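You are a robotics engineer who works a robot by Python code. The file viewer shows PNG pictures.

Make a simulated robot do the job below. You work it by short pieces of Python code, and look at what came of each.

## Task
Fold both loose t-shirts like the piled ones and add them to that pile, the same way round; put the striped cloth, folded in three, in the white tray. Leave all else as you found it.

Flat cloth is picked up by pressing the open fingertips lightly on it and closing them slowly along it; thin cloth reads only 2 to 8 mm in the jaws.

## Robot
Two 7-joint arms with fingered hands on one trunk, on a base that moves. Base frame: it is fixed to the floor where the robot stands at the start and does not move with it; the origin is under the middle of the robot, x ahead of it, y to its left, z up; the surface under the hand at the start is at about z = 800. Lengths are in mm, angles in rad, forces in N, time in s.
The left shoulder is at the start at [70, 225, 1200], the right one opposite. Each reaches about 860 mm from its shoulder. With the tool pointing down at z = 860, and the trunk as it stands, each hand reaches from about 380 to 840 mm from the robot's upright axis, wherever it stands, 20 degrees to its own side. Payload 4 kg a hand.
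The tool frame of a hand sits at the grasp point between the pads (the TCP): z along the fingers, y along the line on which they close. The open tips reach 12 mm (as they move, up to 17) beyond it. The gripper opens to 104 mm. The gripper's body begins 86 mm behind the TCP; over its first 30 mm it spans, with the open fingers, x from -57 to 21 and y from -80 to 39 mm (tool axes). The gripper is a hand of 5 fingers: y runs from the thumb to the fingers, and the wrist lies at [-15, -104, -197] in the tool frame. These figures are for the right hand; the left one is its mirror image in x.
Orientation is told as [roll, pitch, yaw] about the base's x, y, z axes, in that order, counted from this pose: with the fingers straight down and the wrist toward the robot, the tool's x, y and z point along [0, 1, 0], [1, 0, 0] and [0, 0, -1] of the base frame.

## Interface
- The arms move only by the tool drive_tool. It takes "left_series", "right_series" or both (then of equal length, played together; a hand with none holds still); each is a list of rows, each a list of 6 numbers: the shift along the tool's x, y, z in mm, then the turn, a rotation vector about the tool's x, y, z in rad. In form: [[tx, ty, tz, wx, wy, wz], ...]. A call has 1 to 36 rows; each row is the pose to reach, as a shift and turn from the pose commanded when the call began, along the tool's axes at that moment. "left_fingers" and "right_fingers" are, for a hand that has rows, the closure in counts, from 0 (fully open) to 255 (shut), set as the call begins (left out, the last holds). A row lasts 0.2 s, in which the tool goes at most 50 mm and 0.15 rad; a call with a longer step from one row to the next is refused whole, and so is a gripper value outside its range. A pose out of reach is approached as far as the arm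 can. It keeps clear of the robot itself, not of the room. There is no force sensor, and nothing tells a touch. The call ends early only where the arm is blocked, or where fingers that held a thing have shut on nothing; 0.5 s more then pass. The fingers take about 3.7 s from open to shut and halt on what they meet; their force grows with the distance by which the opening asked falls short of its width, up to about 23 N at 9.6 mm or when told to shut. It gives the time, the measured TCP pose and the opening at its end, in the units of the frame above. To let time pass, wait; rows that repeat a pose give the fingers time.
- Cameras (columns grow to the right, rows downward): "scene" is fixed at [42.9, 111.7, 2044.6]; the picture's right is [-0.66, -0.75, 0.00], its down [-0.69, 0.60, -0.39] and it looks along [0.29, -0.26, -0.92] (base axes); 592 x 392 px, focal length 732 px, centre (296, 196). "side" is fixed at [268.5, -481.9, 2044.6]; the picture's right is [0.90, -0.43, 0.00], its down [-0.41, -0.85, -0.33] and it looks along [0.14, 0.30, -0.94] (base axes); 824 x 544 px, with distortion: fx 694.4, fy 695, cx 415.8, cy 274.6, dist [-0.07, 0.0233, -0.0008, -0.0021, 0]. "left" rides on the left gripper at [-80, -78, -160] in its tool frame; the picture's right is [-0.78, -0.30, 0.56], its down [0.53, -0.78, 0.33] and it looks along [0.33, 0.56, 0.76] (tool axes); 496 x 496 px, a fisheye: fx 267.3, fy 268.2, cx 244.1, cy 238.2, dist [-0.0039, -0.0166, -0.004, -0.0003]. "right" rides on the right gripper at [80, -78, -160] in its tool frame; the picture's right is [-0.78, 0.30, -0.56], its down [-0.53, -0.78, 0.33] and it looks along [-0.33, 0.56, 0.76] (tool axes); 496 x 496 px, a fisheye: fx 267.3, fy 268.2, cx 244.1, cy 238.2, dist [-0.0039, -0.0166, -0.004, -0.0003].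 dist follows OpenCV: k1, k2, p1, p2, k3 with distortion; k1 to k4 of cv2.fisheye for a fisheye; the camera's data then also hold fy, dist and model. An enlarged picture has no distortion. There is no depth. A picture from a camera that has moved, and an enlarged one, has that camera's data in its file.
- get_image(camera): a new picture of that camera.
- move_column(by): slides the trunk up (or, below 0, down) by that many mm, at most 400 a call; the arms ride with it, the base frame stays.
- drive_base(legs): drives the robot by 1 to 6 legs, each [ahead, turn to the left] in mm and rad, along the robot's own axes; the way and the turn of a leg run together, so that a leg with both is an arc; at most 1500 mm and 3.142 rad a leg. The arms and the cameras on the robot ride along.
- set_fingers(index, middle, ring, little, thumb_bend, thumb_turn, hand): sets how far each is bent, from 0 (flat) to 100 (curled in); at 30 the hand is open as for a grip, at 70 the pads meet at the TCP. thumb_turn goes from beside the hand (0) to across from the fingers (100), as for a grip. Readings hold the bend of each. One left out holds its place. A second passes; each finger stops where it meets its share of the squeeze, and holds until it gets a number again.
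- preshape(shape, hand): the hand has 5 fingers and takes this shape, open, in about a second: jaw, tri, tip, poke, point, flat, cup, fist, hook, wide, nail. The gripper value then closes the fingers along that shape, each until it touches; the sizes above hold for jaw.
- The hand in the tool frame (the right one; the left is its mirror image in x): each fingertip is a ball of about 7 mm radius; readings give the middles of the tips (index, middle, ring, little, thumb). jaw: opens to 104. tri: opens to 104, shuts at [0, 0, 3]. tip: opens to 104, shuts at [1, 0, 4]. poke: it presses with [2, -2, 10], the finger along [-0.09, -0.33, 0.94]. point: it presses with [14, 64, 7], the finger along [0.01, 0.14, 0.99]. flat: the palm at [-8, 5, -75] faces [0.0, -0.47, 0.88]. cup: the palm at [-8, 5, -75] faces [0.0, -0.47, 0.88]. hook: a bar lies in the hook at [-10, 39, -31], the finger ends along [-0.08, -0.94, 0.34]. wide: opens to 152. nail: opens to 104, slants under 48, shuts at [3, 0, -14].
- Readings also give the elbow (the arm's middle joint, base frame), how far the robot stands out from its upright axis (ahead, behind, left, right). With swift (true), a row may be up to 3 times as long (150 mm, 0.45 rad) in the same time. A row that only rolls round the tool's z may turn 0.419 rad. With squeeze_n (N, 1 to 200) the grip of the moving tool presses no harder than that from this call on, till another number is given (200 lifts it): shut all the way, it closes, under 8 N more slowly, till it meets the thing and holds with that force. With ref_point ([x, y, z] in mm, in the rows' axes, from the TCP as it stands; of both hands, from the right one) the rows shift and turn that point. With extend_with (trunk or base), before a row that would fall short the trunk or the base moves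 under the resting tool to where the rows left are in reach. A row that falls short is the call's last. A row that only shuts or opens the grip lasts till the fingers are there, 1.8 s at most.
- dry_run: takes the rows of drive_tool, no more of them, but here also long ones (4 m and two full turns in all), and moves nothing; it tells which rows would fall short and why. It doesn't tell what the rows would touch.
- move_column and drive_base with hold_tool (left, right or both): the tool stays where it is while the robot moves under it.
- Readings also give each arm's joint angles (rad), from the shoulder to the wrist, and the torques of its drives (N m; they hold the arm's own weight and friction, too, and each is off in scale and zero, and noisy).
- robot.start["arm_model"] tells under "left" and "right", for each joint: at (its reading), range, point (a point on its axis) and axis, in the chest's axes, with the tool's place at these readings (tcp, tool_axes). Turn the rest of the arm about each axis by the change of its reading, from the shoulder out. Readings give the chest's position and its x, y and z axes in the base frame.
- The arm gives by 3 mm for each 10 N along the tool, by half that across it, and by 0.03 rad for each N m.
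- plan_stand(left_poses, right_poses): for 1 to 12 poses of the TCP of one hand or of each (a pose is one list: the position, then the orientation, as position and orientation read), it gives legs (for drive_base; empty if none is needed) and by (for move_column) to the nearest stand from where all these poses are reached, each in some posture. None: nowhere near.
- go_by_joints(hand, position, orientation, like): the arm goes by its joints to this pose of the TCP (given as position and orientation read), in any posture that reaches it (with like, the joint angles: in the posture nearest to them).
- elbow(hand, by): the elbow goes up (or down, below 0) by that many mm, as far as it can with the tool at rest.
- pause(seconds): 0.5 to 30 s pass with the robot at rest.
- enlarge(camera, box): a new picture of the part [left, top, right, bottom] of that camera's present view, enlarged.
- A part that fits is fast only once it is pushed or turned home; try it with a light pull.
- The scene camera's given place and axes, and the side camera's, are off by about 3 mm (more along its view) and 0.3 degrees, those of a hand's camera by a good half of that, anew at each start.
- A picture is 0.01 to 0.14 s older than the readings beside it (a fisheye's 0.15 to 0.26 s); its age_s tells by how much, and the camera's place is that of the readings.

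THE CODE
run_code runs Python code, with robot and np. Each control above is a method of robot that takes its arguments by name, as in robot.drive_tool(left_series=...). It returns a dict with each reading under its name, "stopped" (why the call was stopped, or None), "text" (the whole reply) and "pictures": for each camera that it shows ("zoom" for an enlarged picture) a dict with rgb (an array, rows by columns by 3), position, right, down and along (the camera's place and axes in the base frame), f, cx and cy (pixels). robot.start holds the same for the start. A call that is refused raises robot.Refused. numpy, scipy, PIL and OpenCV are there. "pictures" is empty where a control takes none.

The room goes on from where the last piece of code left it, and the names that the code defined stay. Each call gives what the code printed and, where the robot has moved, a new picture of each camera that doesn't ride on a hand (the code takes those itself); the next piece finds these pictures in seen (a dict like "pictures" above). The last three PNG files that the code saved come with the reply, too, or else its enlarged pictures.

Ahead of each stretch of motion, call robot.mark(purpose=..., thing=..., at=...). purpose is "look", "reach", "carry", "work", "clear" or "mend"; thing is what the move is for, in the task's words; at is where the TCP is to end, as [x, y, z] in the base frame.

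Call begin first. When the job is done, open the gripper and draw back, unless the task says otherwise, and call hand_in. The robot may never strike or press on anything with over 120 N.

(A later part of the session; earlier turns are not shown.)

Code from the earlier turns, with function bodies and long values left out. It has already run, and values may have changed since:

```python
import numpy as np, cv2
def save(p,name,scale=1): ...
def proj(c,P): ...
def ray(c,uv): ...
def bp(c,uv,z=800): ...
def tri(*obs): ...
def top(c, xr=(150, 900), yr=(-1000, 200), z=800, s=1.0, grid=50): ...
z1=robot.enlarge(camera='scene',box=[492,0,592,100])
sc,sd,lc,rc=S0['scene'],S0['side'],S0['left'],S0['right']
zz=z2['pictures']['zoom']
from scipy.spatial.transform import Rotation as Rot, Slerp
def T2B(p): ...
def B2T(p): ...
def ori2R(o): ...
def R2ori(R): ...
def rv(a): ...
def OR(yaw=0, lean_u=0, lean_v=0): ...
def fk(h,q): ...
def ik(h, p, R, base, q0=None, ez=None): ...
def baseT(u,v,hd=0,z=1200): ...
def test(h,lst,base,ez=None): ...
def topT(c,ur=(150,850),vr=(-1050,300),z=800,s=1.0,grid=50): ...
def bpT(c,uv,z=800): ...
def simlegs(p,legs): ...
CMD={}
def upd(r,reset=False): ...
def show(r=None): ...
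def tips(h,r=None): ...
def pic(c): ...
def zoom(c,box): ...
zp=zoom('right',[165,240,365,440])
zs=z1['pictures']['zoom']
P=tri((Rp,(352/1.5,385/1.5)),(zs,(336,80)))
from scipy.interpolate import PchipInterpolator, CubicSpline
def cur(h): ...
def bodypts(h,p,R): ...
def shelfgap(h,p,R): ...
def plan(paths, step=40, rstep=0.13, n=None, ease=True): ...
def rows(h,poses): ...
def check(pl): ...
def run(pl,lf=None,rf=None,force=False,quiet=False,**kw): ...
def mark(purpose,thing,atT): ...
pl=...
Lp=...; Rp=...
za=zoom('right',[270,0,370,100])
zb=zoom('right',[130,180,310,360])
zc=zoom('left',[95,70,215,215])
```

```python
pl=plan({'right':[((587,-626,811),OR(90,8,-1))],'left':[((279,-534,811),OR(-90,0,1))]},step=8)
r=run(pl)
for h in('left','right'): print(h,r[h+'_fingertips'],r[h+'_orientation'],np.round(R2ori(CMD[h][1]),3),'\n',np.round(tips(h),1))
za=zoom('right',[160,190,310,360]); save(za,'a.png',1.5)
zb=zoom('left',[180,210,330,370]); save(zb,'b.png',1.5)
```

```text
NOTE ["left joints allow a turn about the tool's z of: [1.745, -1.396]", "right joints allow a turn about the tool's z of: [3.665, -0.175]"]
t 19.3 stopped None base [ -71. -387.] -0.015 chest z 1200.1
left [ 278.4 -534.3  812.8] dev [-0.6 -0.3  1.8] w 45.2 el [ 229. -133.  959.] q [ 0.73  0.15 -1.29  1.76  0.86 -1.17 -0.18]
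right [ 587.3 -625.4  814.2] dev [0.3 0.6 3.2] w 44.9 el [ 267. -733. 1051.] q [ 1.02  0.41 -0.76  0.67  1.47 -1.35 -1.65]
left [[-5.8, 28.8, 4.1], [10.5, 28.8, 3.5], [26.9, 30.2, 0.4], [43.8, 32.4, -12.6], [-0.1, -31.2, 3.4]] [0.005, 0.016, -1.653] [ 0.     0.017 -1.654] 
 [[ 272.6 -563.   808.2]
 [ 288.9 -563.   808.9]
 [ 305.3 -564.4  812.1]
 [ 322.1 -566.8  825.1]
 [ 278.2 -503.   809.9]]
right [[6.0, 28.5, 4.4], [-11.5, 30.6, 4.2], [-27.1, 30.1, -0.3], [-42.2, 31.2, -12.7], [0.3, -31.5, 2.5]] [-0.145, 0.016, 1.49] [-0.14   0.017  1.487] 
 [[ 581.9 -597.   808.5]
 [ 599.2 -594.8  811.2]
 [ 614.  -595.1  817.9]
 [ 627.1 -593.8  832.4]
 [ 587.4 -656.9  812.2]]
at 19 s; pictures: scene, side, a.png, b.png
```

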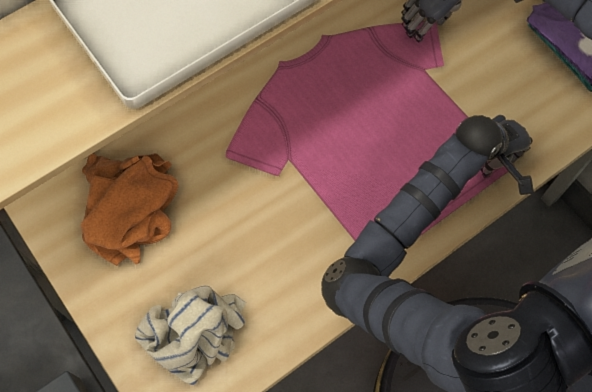

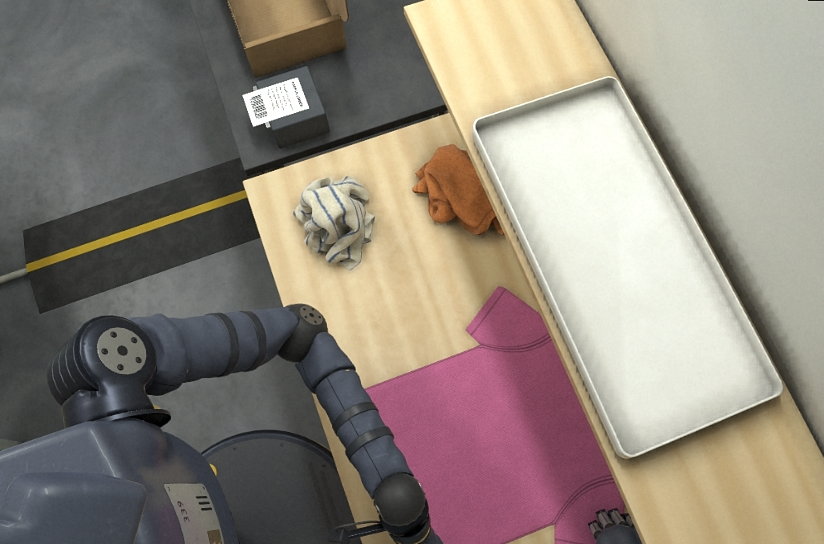

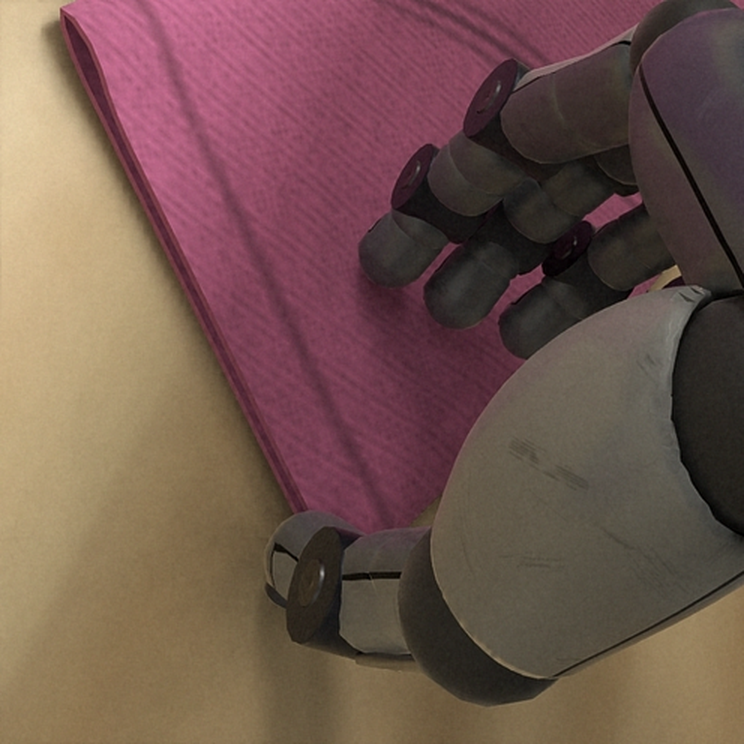

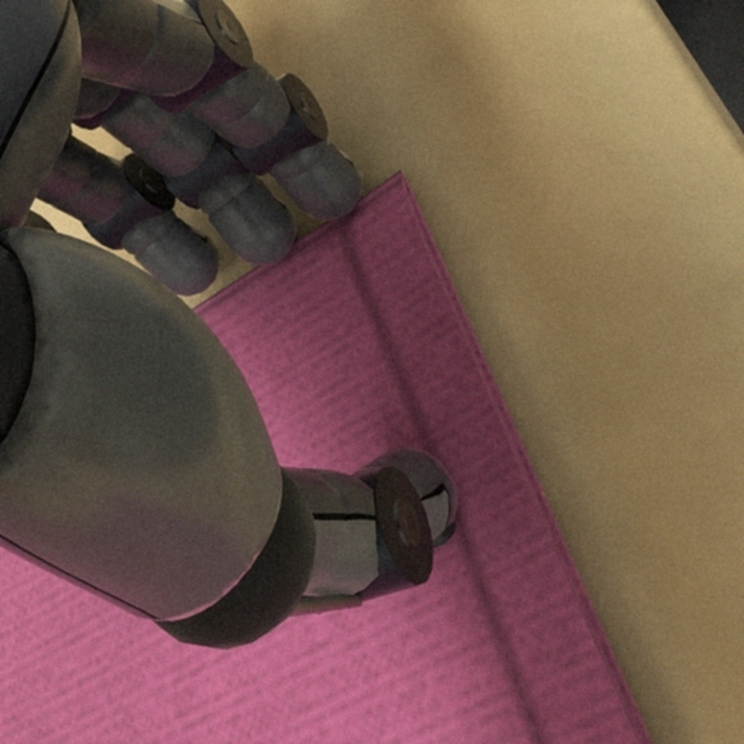

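```python
run(plan({'right':[((587,-626,811),OR(90,3,2.5))]},n=1),quiet=True)
pl=plan({'right':[((587,-607,811),OR(90,3,2.5)),(None,None)],'left':[((279,-515,811),OR(-90,0,0)),(None,None)]},step=2.5,n=9,ease=False)
r=run(pl,lf=255,rf=255)
for h in('left','right'): print(h,r[h+'_fingertips'],r[h+'_bend'],'\n',np.round(tips(h),1))
za=zoom('right',[130,170,330,370]); save(za,'a.png',1.5)
zb=zoom('left',[160,190,350,380]); save(zb,'b.png',1.5)
```

```text
NOTE ["right joints allow a turn about the tool's z of: [3.491, 0.0]"]
NOTE ["left joints allow a turn about the tool's z of: [2.094, -1.571]", "right joints allow a turn about the tool's z of: [3.491, 0.0]"]
t 22.3 stopped None base [ -71. -387.] -0.015 chest z 1200.1
left [ 278.1 -515.6  813.7] dev [-0.9 -0.6  2.7] w 0.0 el [ 224. -113.  958.] q [ 0.72  0.22 -1.27  1.81  0.89 -1.15 -0.2 ]
right [ 587.1 -606.   813.8] dev [0.1 1.  2.8] w 0.0 el [ 288. -701. 1069.] q [ 1.1   0.3  -0.74  0.42  1.49 -1.42 -1.72]
left [[-7.2, 4.3, 5.3], [12.3, 2.4, 4.0], [27.0, -0.2, -0.1], [43.1, 2.0, -12.0], [0.2, -9.9, 3.6]] [69.0, 71.0, 72.0, 72.0, 70.0, 100.0] 
 [[ 270.9 -519.9  808.4]
 [ 290.4 -518.1  809.7]
 [ 305.1 -515.5  813.9]
 [ 321.2 -517.7  825.8]
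 [ 278.3 -505.7  810.1]]
right [[6.0, 3.6, 3.3], [-10.8, 1.5, 5.9], [-27.1, -0.6, 0.9], [-42.3, 2.1, -12.8], [-0.1, -11.2, 4.1]] [70.0, 71.0, 72.0, 72.0, 70.0, 100.0] 
 [[ 581.2 -602.3  810.3]
 [ 598.2 -604.3  808.6]
 [ 614.2 -606.6  814.4]
 [ 628.6 -604.4  829. ]
 [ 587.4 -617.   809.2]]
at 23 s; pictures: scene, side, a.png, b.png
```

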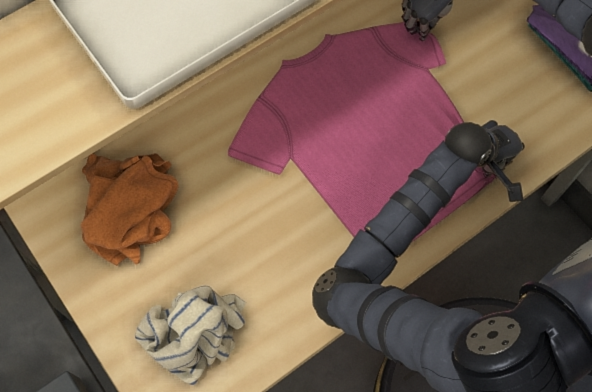

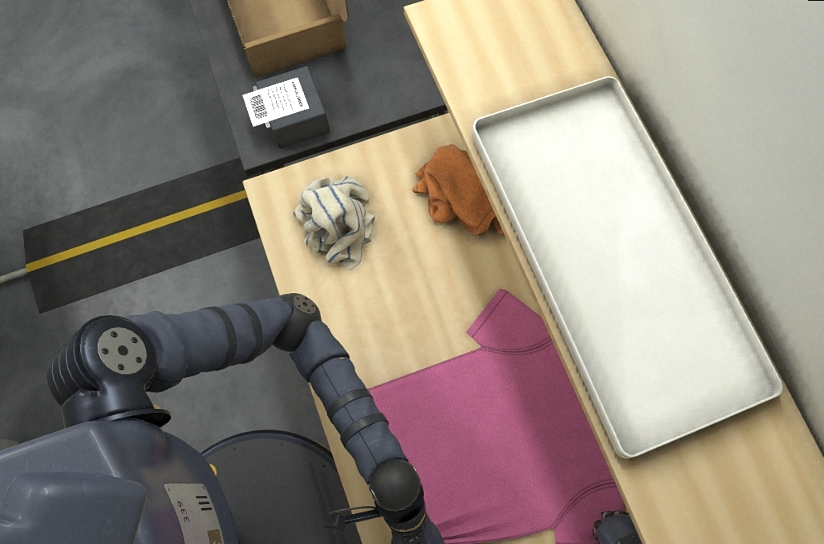

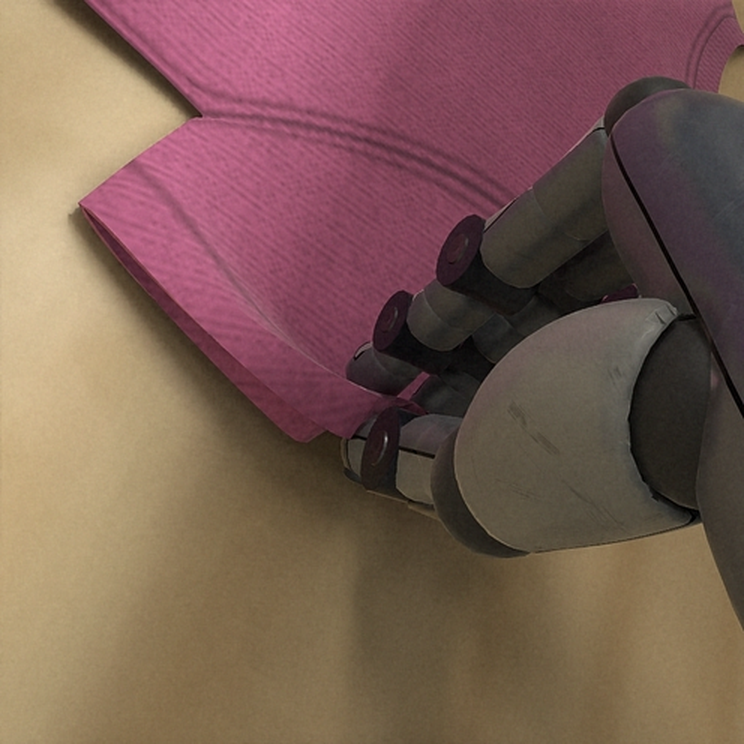

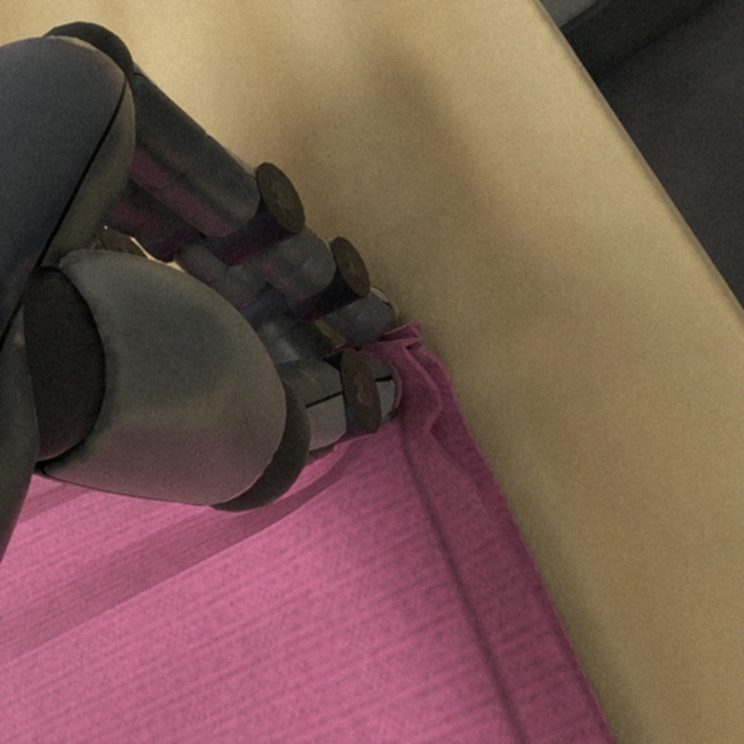

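```python
mark('work','pink t-shirt',(585,-355,820))
pl=plan({'right':[((587,-592,850),OR(90,12,0)),((587,-545,885),OR(90,22,0)),((587,-482,900),OR(90,25,0))],
         'left':[((279,-510,826),OR(-90)),((279,-498,838),OR(-90)),((279,-482,843),OR(-90))]},step=22)
if check(pl):
    r=run(pl)
    Lp=pic('left'); Rp=pic('right'); save(Lp,'a.png',1.5); save(Rp,'b.png',1.5)
    save(zoom('scene',[280,0,560,230]),'c.png',1.7)
```

```text
right 10 rows; shelf gap 17
left 10 rows; shelf gap 233
hand gap 123
every row is in reach
NOTE ["left joints allow a turn about the tool's z of: [3.142, -1.745]", "right joints allow a turn about the tool's z of: [1.571, -2.094]"]
t 25.1 stopped None base [ -71. -387.] -0.015 chest z 1200.4
left [ 279.  -481.5  842.4] dev [-0.   0.5 -0.6] w 0.0 el [227. -82. 969.] q [ 0.74  0.31 -1.23  1.94  0.95 -1.21 -0.18]
right [ 586.9 -481.7  899.9] dev [-0.1  0.3 -0.1] w 0.0 el [ 251. -737. 1028.] q [ 0.93  0.42 -0.81  1.31  1.25 -1.13 -1.19]
at 25 s; pictures: scene, side, a.png, b.png, c.png
```

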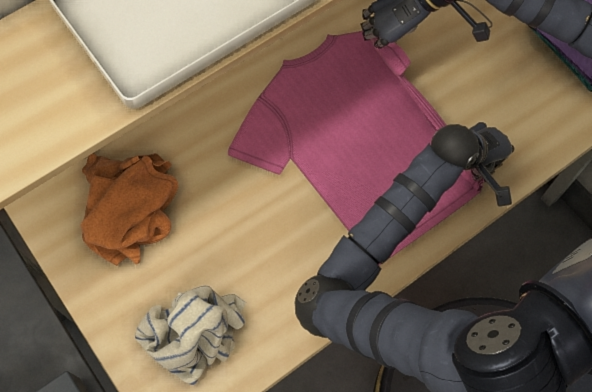

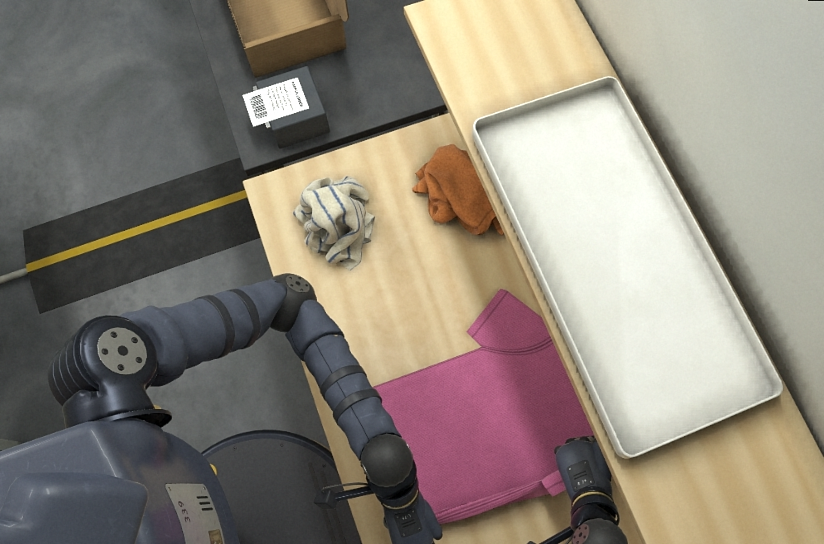

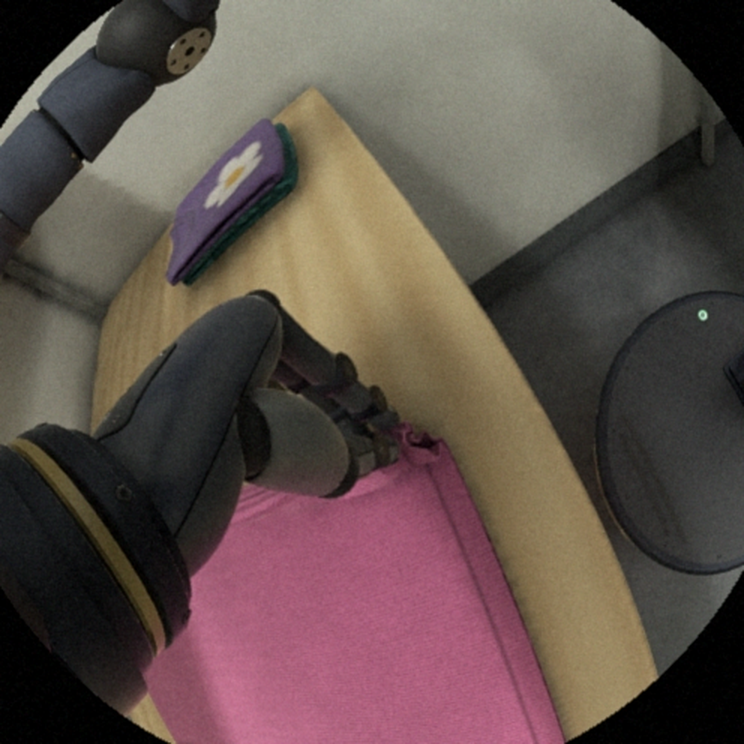

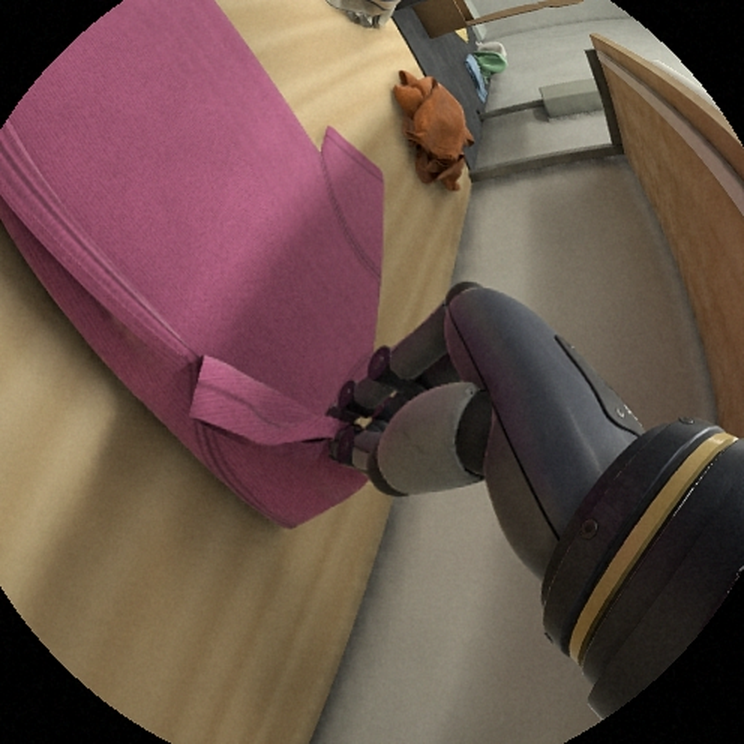

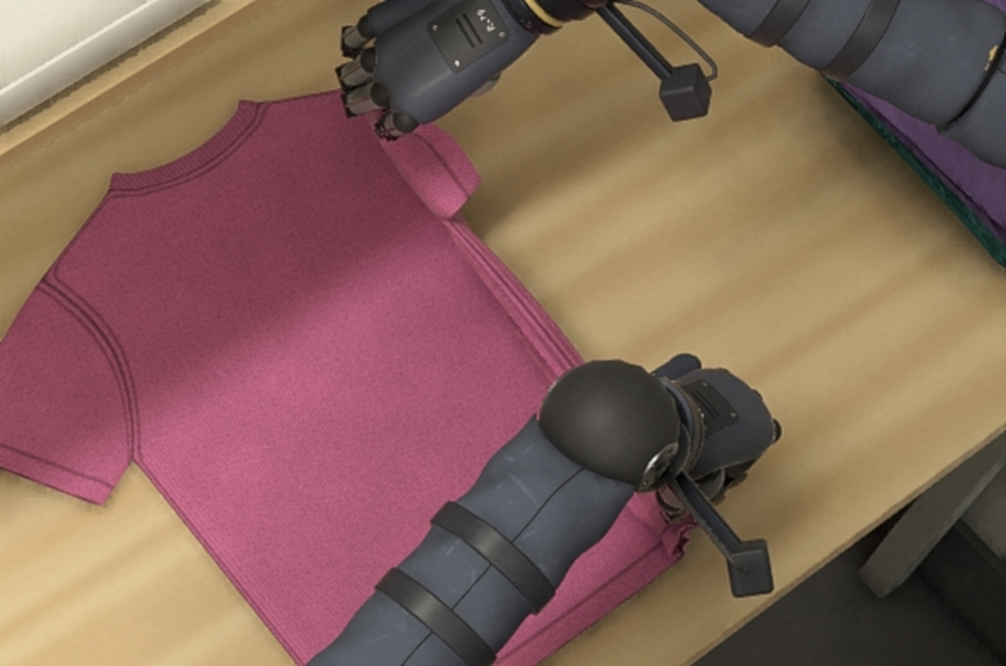

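```python
pl=plan({'right':[((587,-425,885),OR(90,25,-5)),((587,-378,852),OR(90,22,-10)),((587,-354,822),OR(90,20,-12))],
         'left':[((279,-468,838),OR(-90,0,-5)),((279,-456,828),OR(-90,0,-10)),((279,-450,819),OR(-90,0,-12))]},step=22)
if check(pl):
    r=run(pl)
    Lp=pic('left'); Rp=pic('right'); save(Rp,'a.png',1.5)
    save(topT(pic('scene'),(200,750),(-650,-100),804,1.6),'b.png')
    save(zoom('side',[340,330,640,544]),'c.png',1.2)
```

```text
right 9 rows; shelf gap 18
left 9 rows; shelf gap 234
hand gap 91
every row is in reach
NOTE ["left joints allow a turn about the tool's z of: [1.745, -1.92]", "right joints allow a turn about the tool's z of: [1.222, -0.524]"]
t 27.4 stopped None base [ -71. -387.] -0.015 chest z 1200.4
left [ 279.4 -450.2  820. ] dev [ 0.4 -0.2  1. ] w 0.0 el [181. -20. 960.] q [ 0.6   0.51 -1.17  1.98  1.07 -0.92 -0.42]
right [ 587.  -354.2  822.2] dev [-0.  -0.2  0.2] w 0.0 el [ 284. -605. 1035.] q [ 1.02  0.02 -1.01  0.91  0.96 -1.08 -1.02]
at 28 s; pictures: scene, side, a.png, b.png, c.png
```

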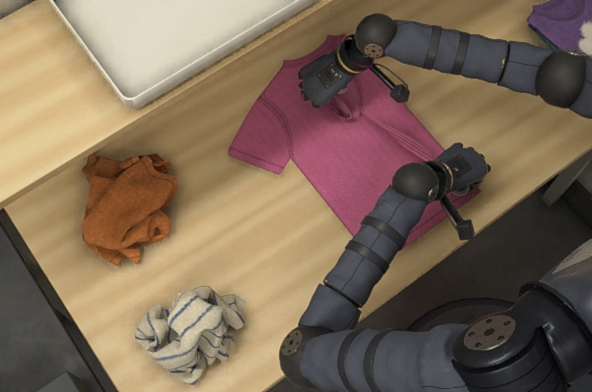

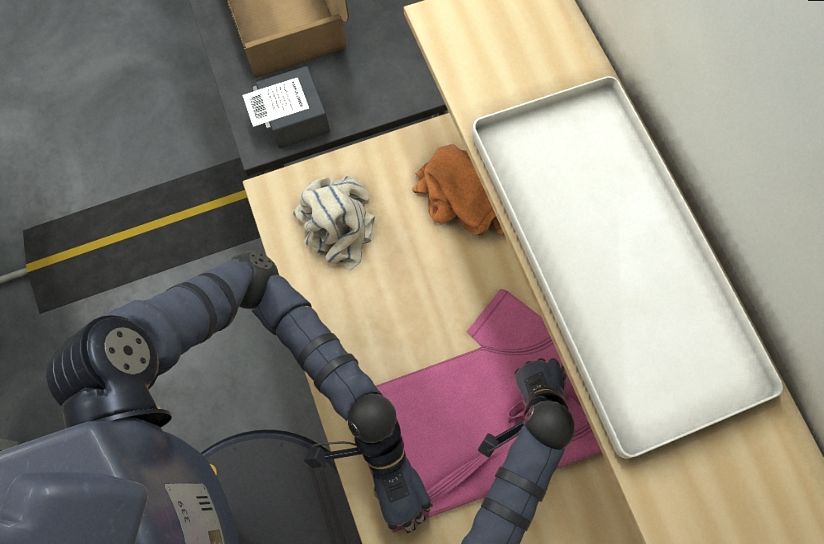

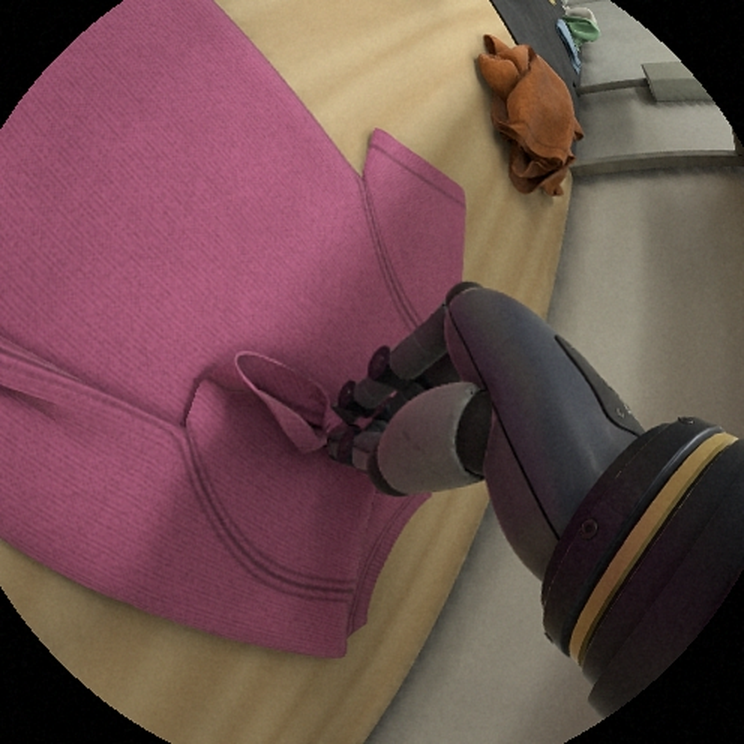

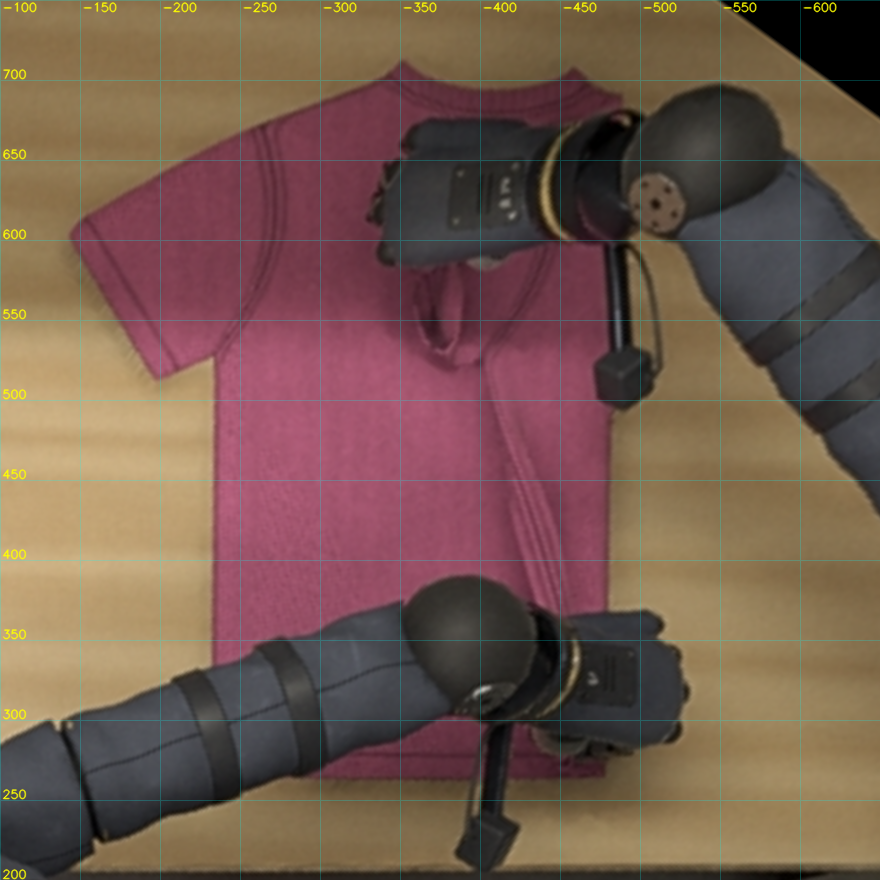

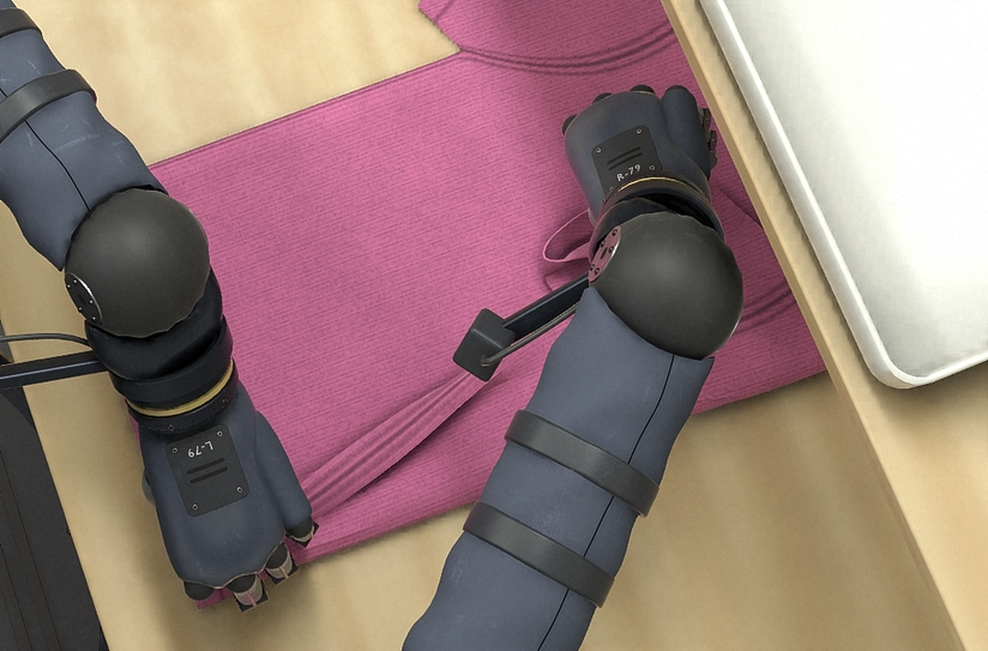

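```python
mark('clear','pink t-shirt',(587,-337,823))
pl=plan({'right':[((587,-337,823),OR(90,15,0))],'left':[((279,-433,822),OR(-90,0,0))]},n=6)
r=run(pl,lf=145,rf=145)
save(zoom('right',[110,170,330,390]),'a.png',1.5)
save(zoom('left',[150,170,370,390]),'b.png',1.5)
save(zoom('side',[340,330,640,544]),'c.png',1.2)
```

```text
NOTE ["left joints allow a turn about the tool's z of: [1.571, -1.92]", "right joints allow a turn about the tool's z of: [1.396, -0.349]"]
t 29.4 stopped None base [ -71. -387.] -0.015 chest z 1200.4
left [ 279.4 -433.   822. ] dev [ 0.4 -0.   0. ] w 45.2 el [206. -35. 971.] q [ 0.69  0.46 -1.21  2.    0.98 -1.15 -0.27]
right [ 587.3 -336.8  823.7] dev [0.3 0.2 0.7] w 45.2 el [ 283. -598. 1033.] q [ 1.   -0.01 -0.88  0.79  1.17 -1.05 -1.21]
at 29 s; pictures: scene, side, a.png, b.png, c.png
```

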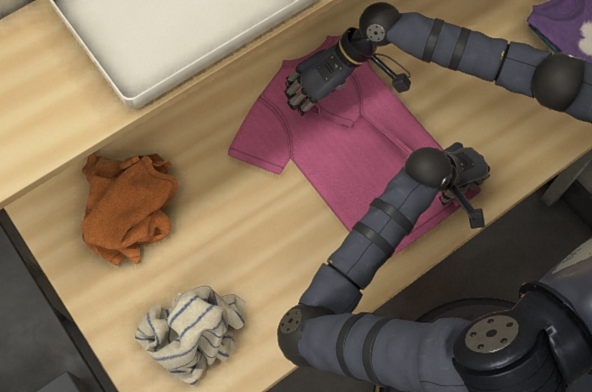

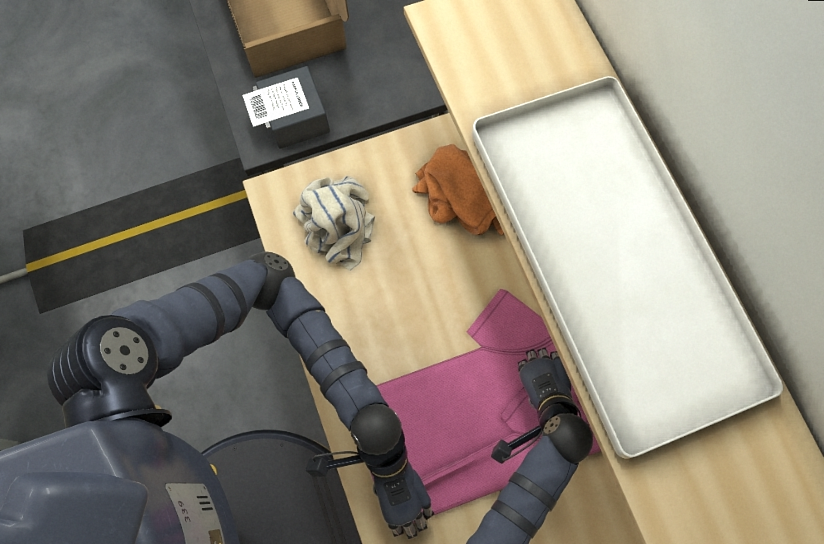

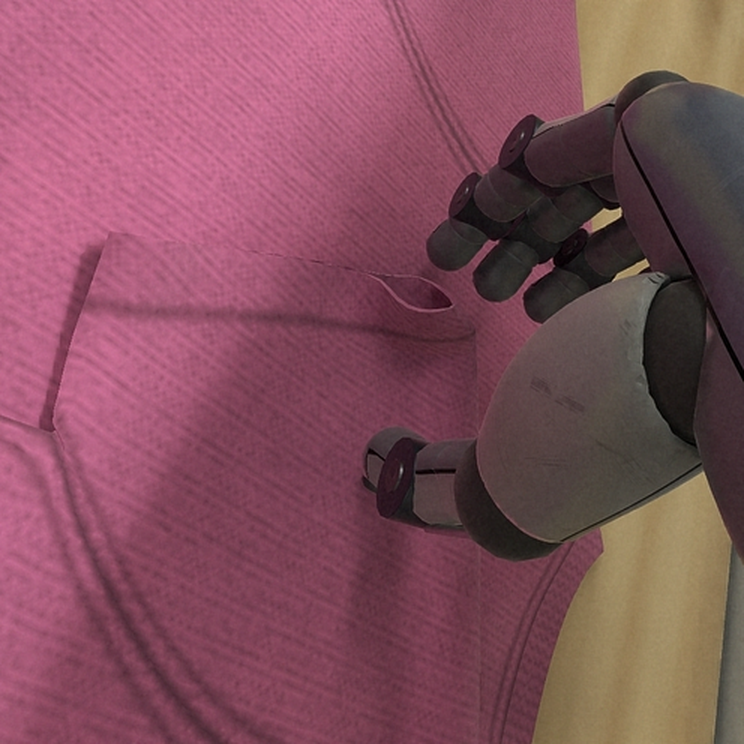

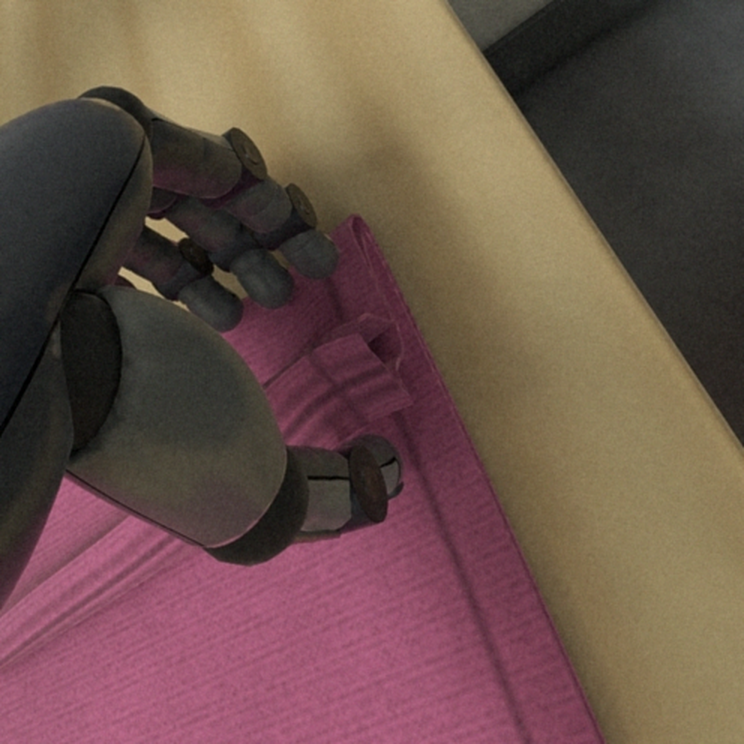

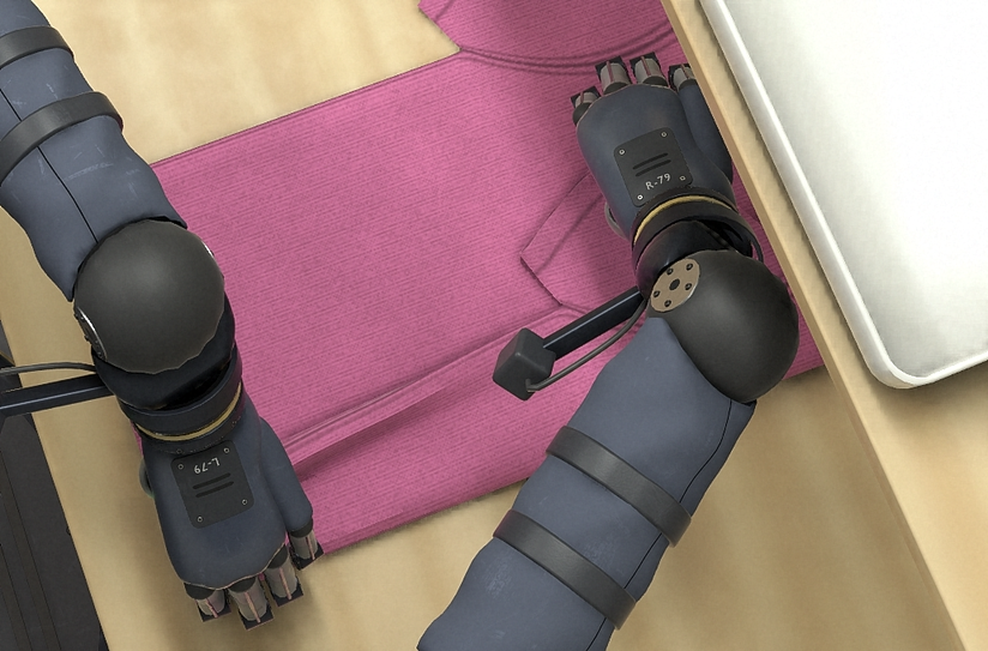

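```python
mark('work','pink t-shirt',(283,-345,835))
pl=plan({'right':[((585,-340,835),OR(90,17,0)),((565,-375,865),OR(90,20,0)),((545,-405,875),OR(90,20,0))],
         'left':[((276,-425,818),OR(-90,0,-2)),((276,-372,817),OR(-90,0,-2)),((283,-335,840),OR(-90,0,0))]},step=14)
if check(pl):
    r=run(pl)
    save(zoom('left',[150,130,400,380]),'a.png',1.5)
    save(zoom('side',[340,330,640,544]),'c.png',1.2)
```

```text
right 10 rows; shelf gap 46
left 10 rows; shelf gap 230
hand gap 105
every row is in reach
NOTE ["left joints allow a turn about the tool's z of: [3.316, -2.269]", "right joints allow a turn about the tool's z of: [1.745, -2.269]"]
t 31.8 stopped None base [ -71. -387.] -0.015 chest z 1200.3
left [ 283.  -334.9  839.7] dev [ 0.   0.1 -0.3] w 45.2 el [ 170.   51. 1011.] q [ 0.68  0.77 -1.12  2.14  1.18 -1.09 -0.42]
right [ 545.2 -405.5  875.4] dev [ 0.2 -0.5  0.4] w 45.2 el [ 254. -701. 1011.] q [ 0.9   0.31 -0.88  1.37  1.13 -1.13 -0.99]
at 32 s; pictures: scene, side, a.png, c.png
```

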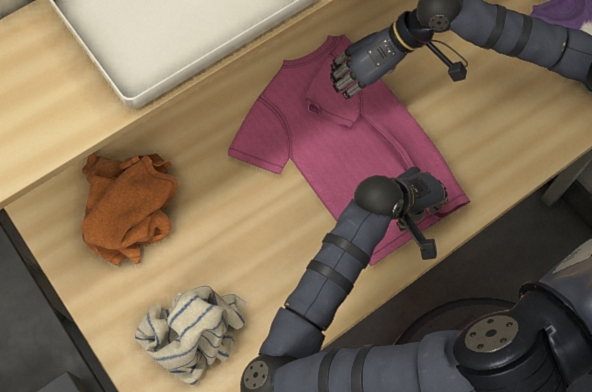

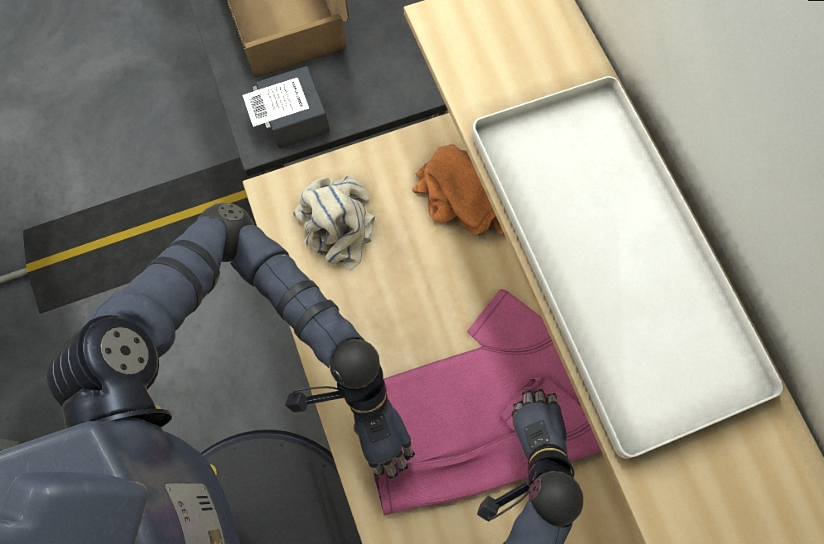

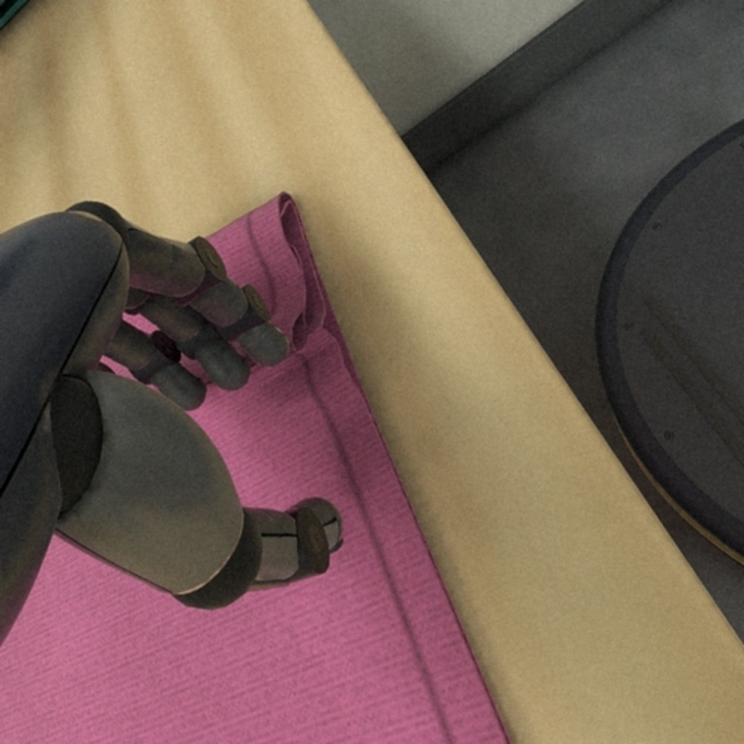

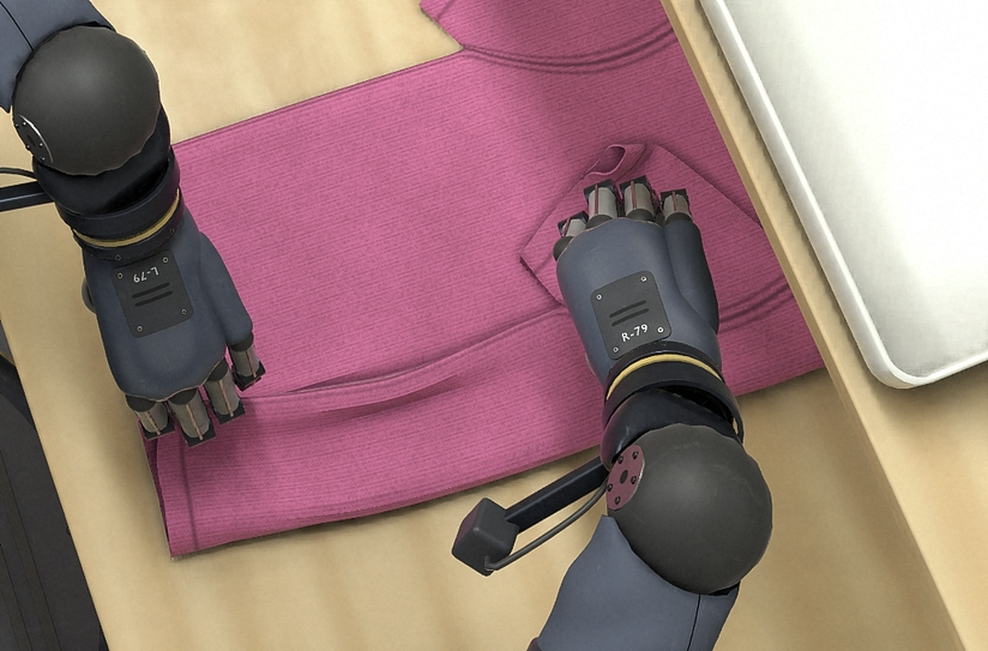

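```python
mark('reach','pink t-shirt',(588,-160,840))
pl=plan({'right':[((470,-440,885),OR(90,15,0)),((350,-400,885),OR(90,5,0)),((290,-270,860),OR(90,0,0))],
         'left':[((340,-220,880),OR(-90,5,0)),((470,-160,880),OR(-90,12,0)),((575,-160,850),OR(-90,10,0))]})
if check(pl):
    r=run(pl)
    Lp=pic('left'); Rp=pic('right')
    save(topT(Lp,(200,750),(-600,-80),803,1.6),'a.png')
    save(topT(Rp,(200,500),(-500,-100),803,2.4),'b.png')
    save(topT(zoom('scene',[200,0,520,290]),(200,750),(-600,-80),803,1.6),'c.png')
```

```text
right 13 rows; shelf gap 52
left 13 rows; shelf gap 37
hand gap 98
every row is in reach
NOTE ["left joints allow a turn about the tool's z of: [0.698, -4.189]", "right joints allow a turn about the tool's z of: [1.396, -2.269]"]
t 34.8 stopped None base [ -71. -387.] -0.015 chest z 1200.1
left [ 575.1 -160.   850.3] dev [0.1 0.  0.3] w 45.2 el [ 252.    8. 1062.] q [ 1.02  0.6  -0.93  0.99  1.64 -1.27 -1.47]
right [ 290.2 -269.4  860. ] dev [0.2 0.6 0. ] w 45.2 el [ 212. -651.  951.] q [ 0.68  0.16 -1.1   1.87  0.9  -1.35 -0.26]
at 35 s; pictures: scene, side, a.png, b.png, c.png
```

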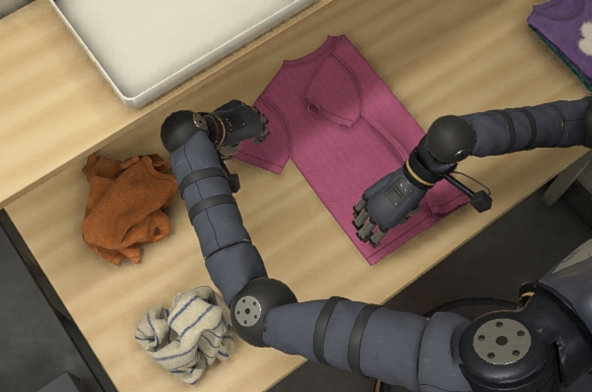

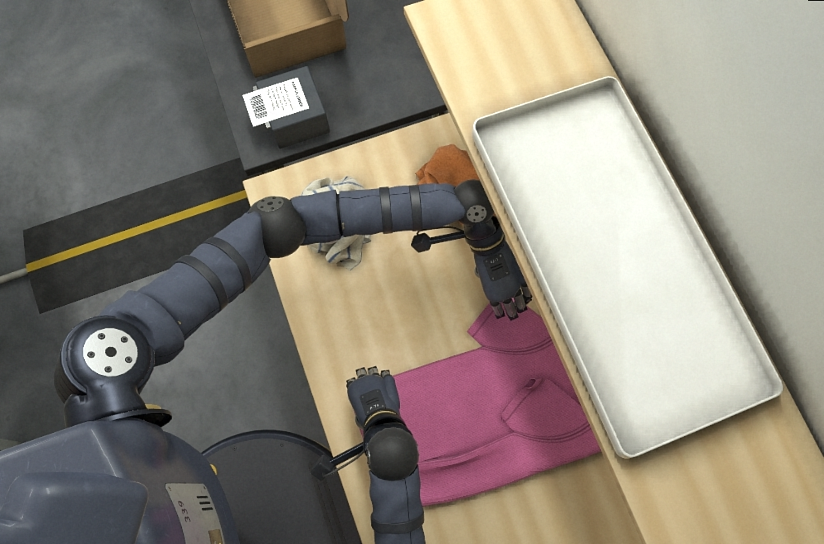

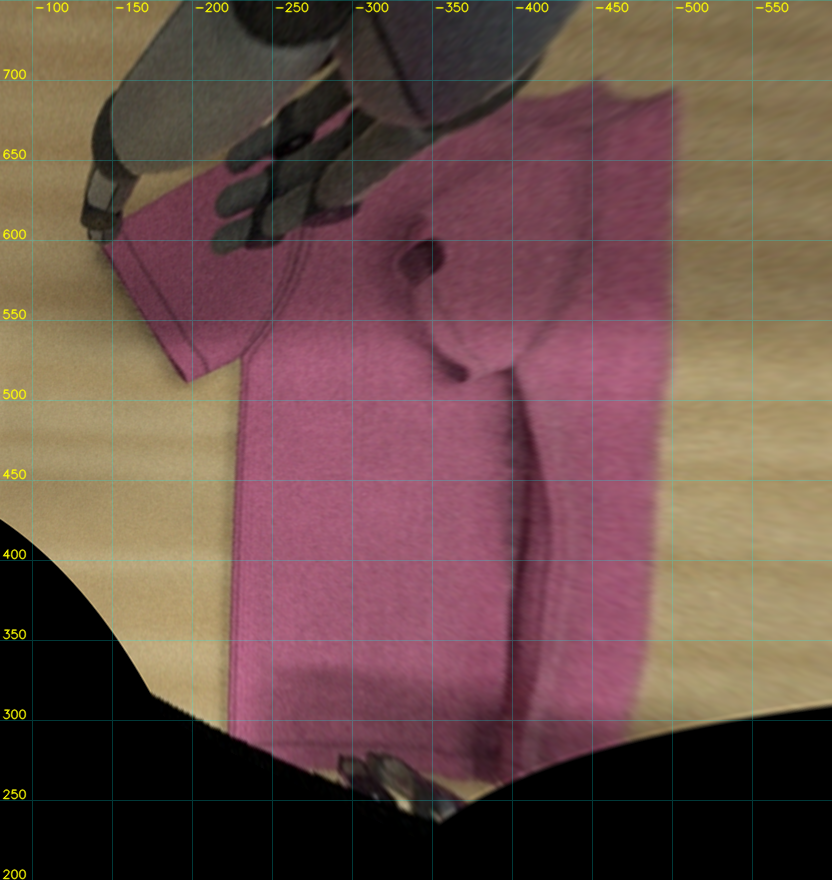

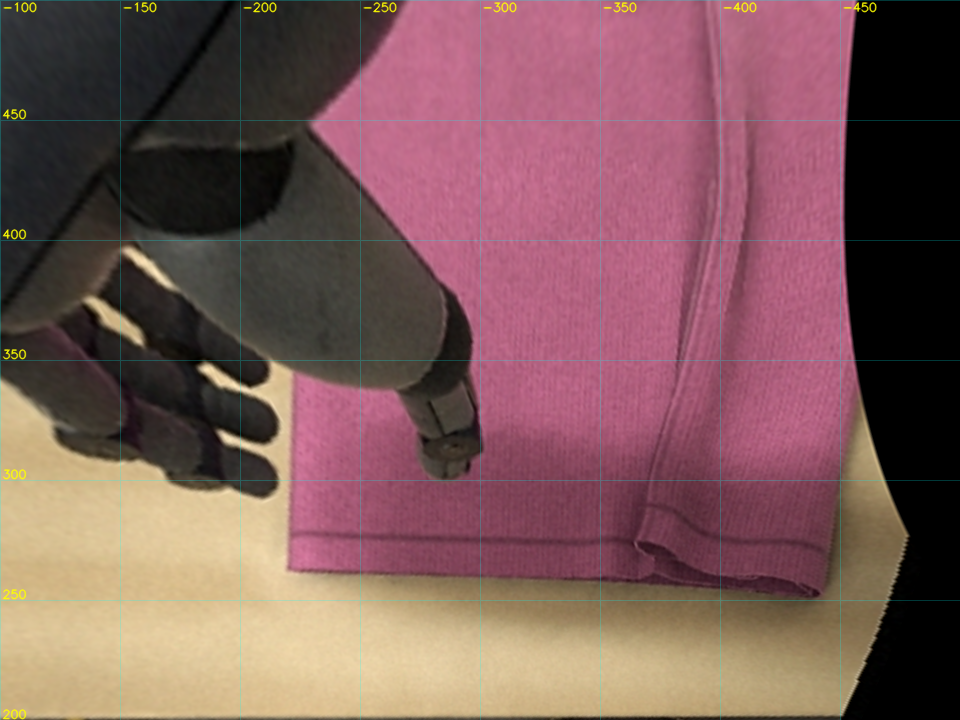

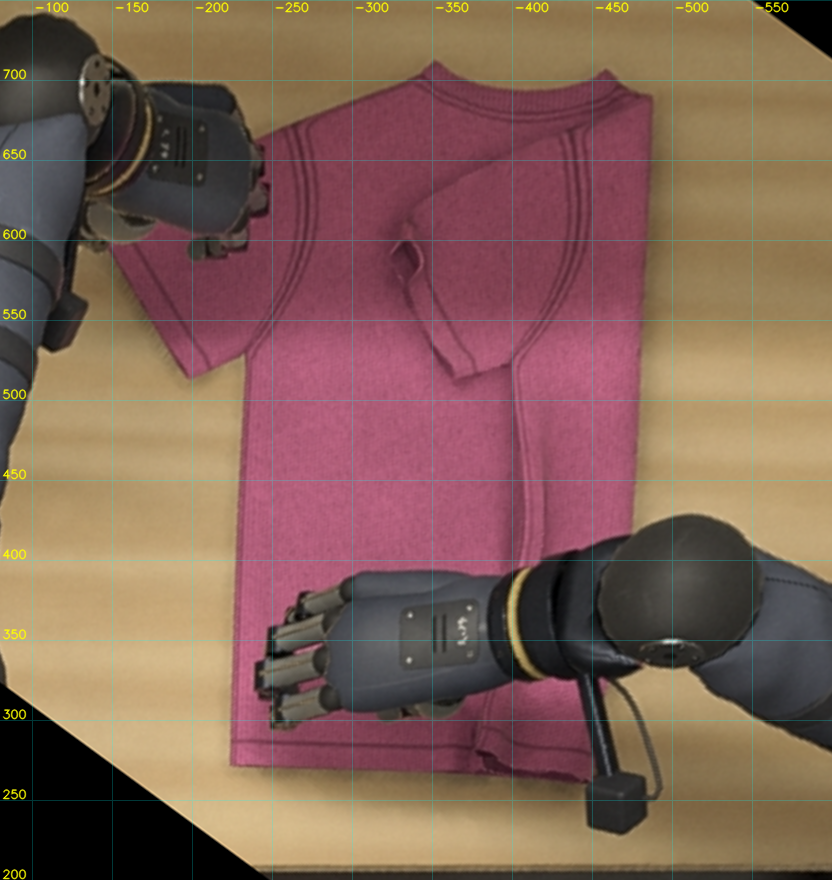

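```python
def zoomat(c,pT,half):
    uv=proj(pic(c),T2B(pT)); H,W=pic(c)['rgb'].shape[:2]
    hx=half*W/H
    x=np.clip(uv[0],hx,W-hx); y=np.clip(uv[1],half,H-half)
    return zoom(c,[x-hx,y-half,x+hx,y+half])
save(zoomat('right',(270,-400,805),70),'a.png',2)
save(zoomat('left',(330,-400,805),70),'b.png',2)
save(zoomat('scene',(280,-400,805),45),'c.png',1.7)
```

```text
at 35 s; pictures: a.png, b.png, c.png
```

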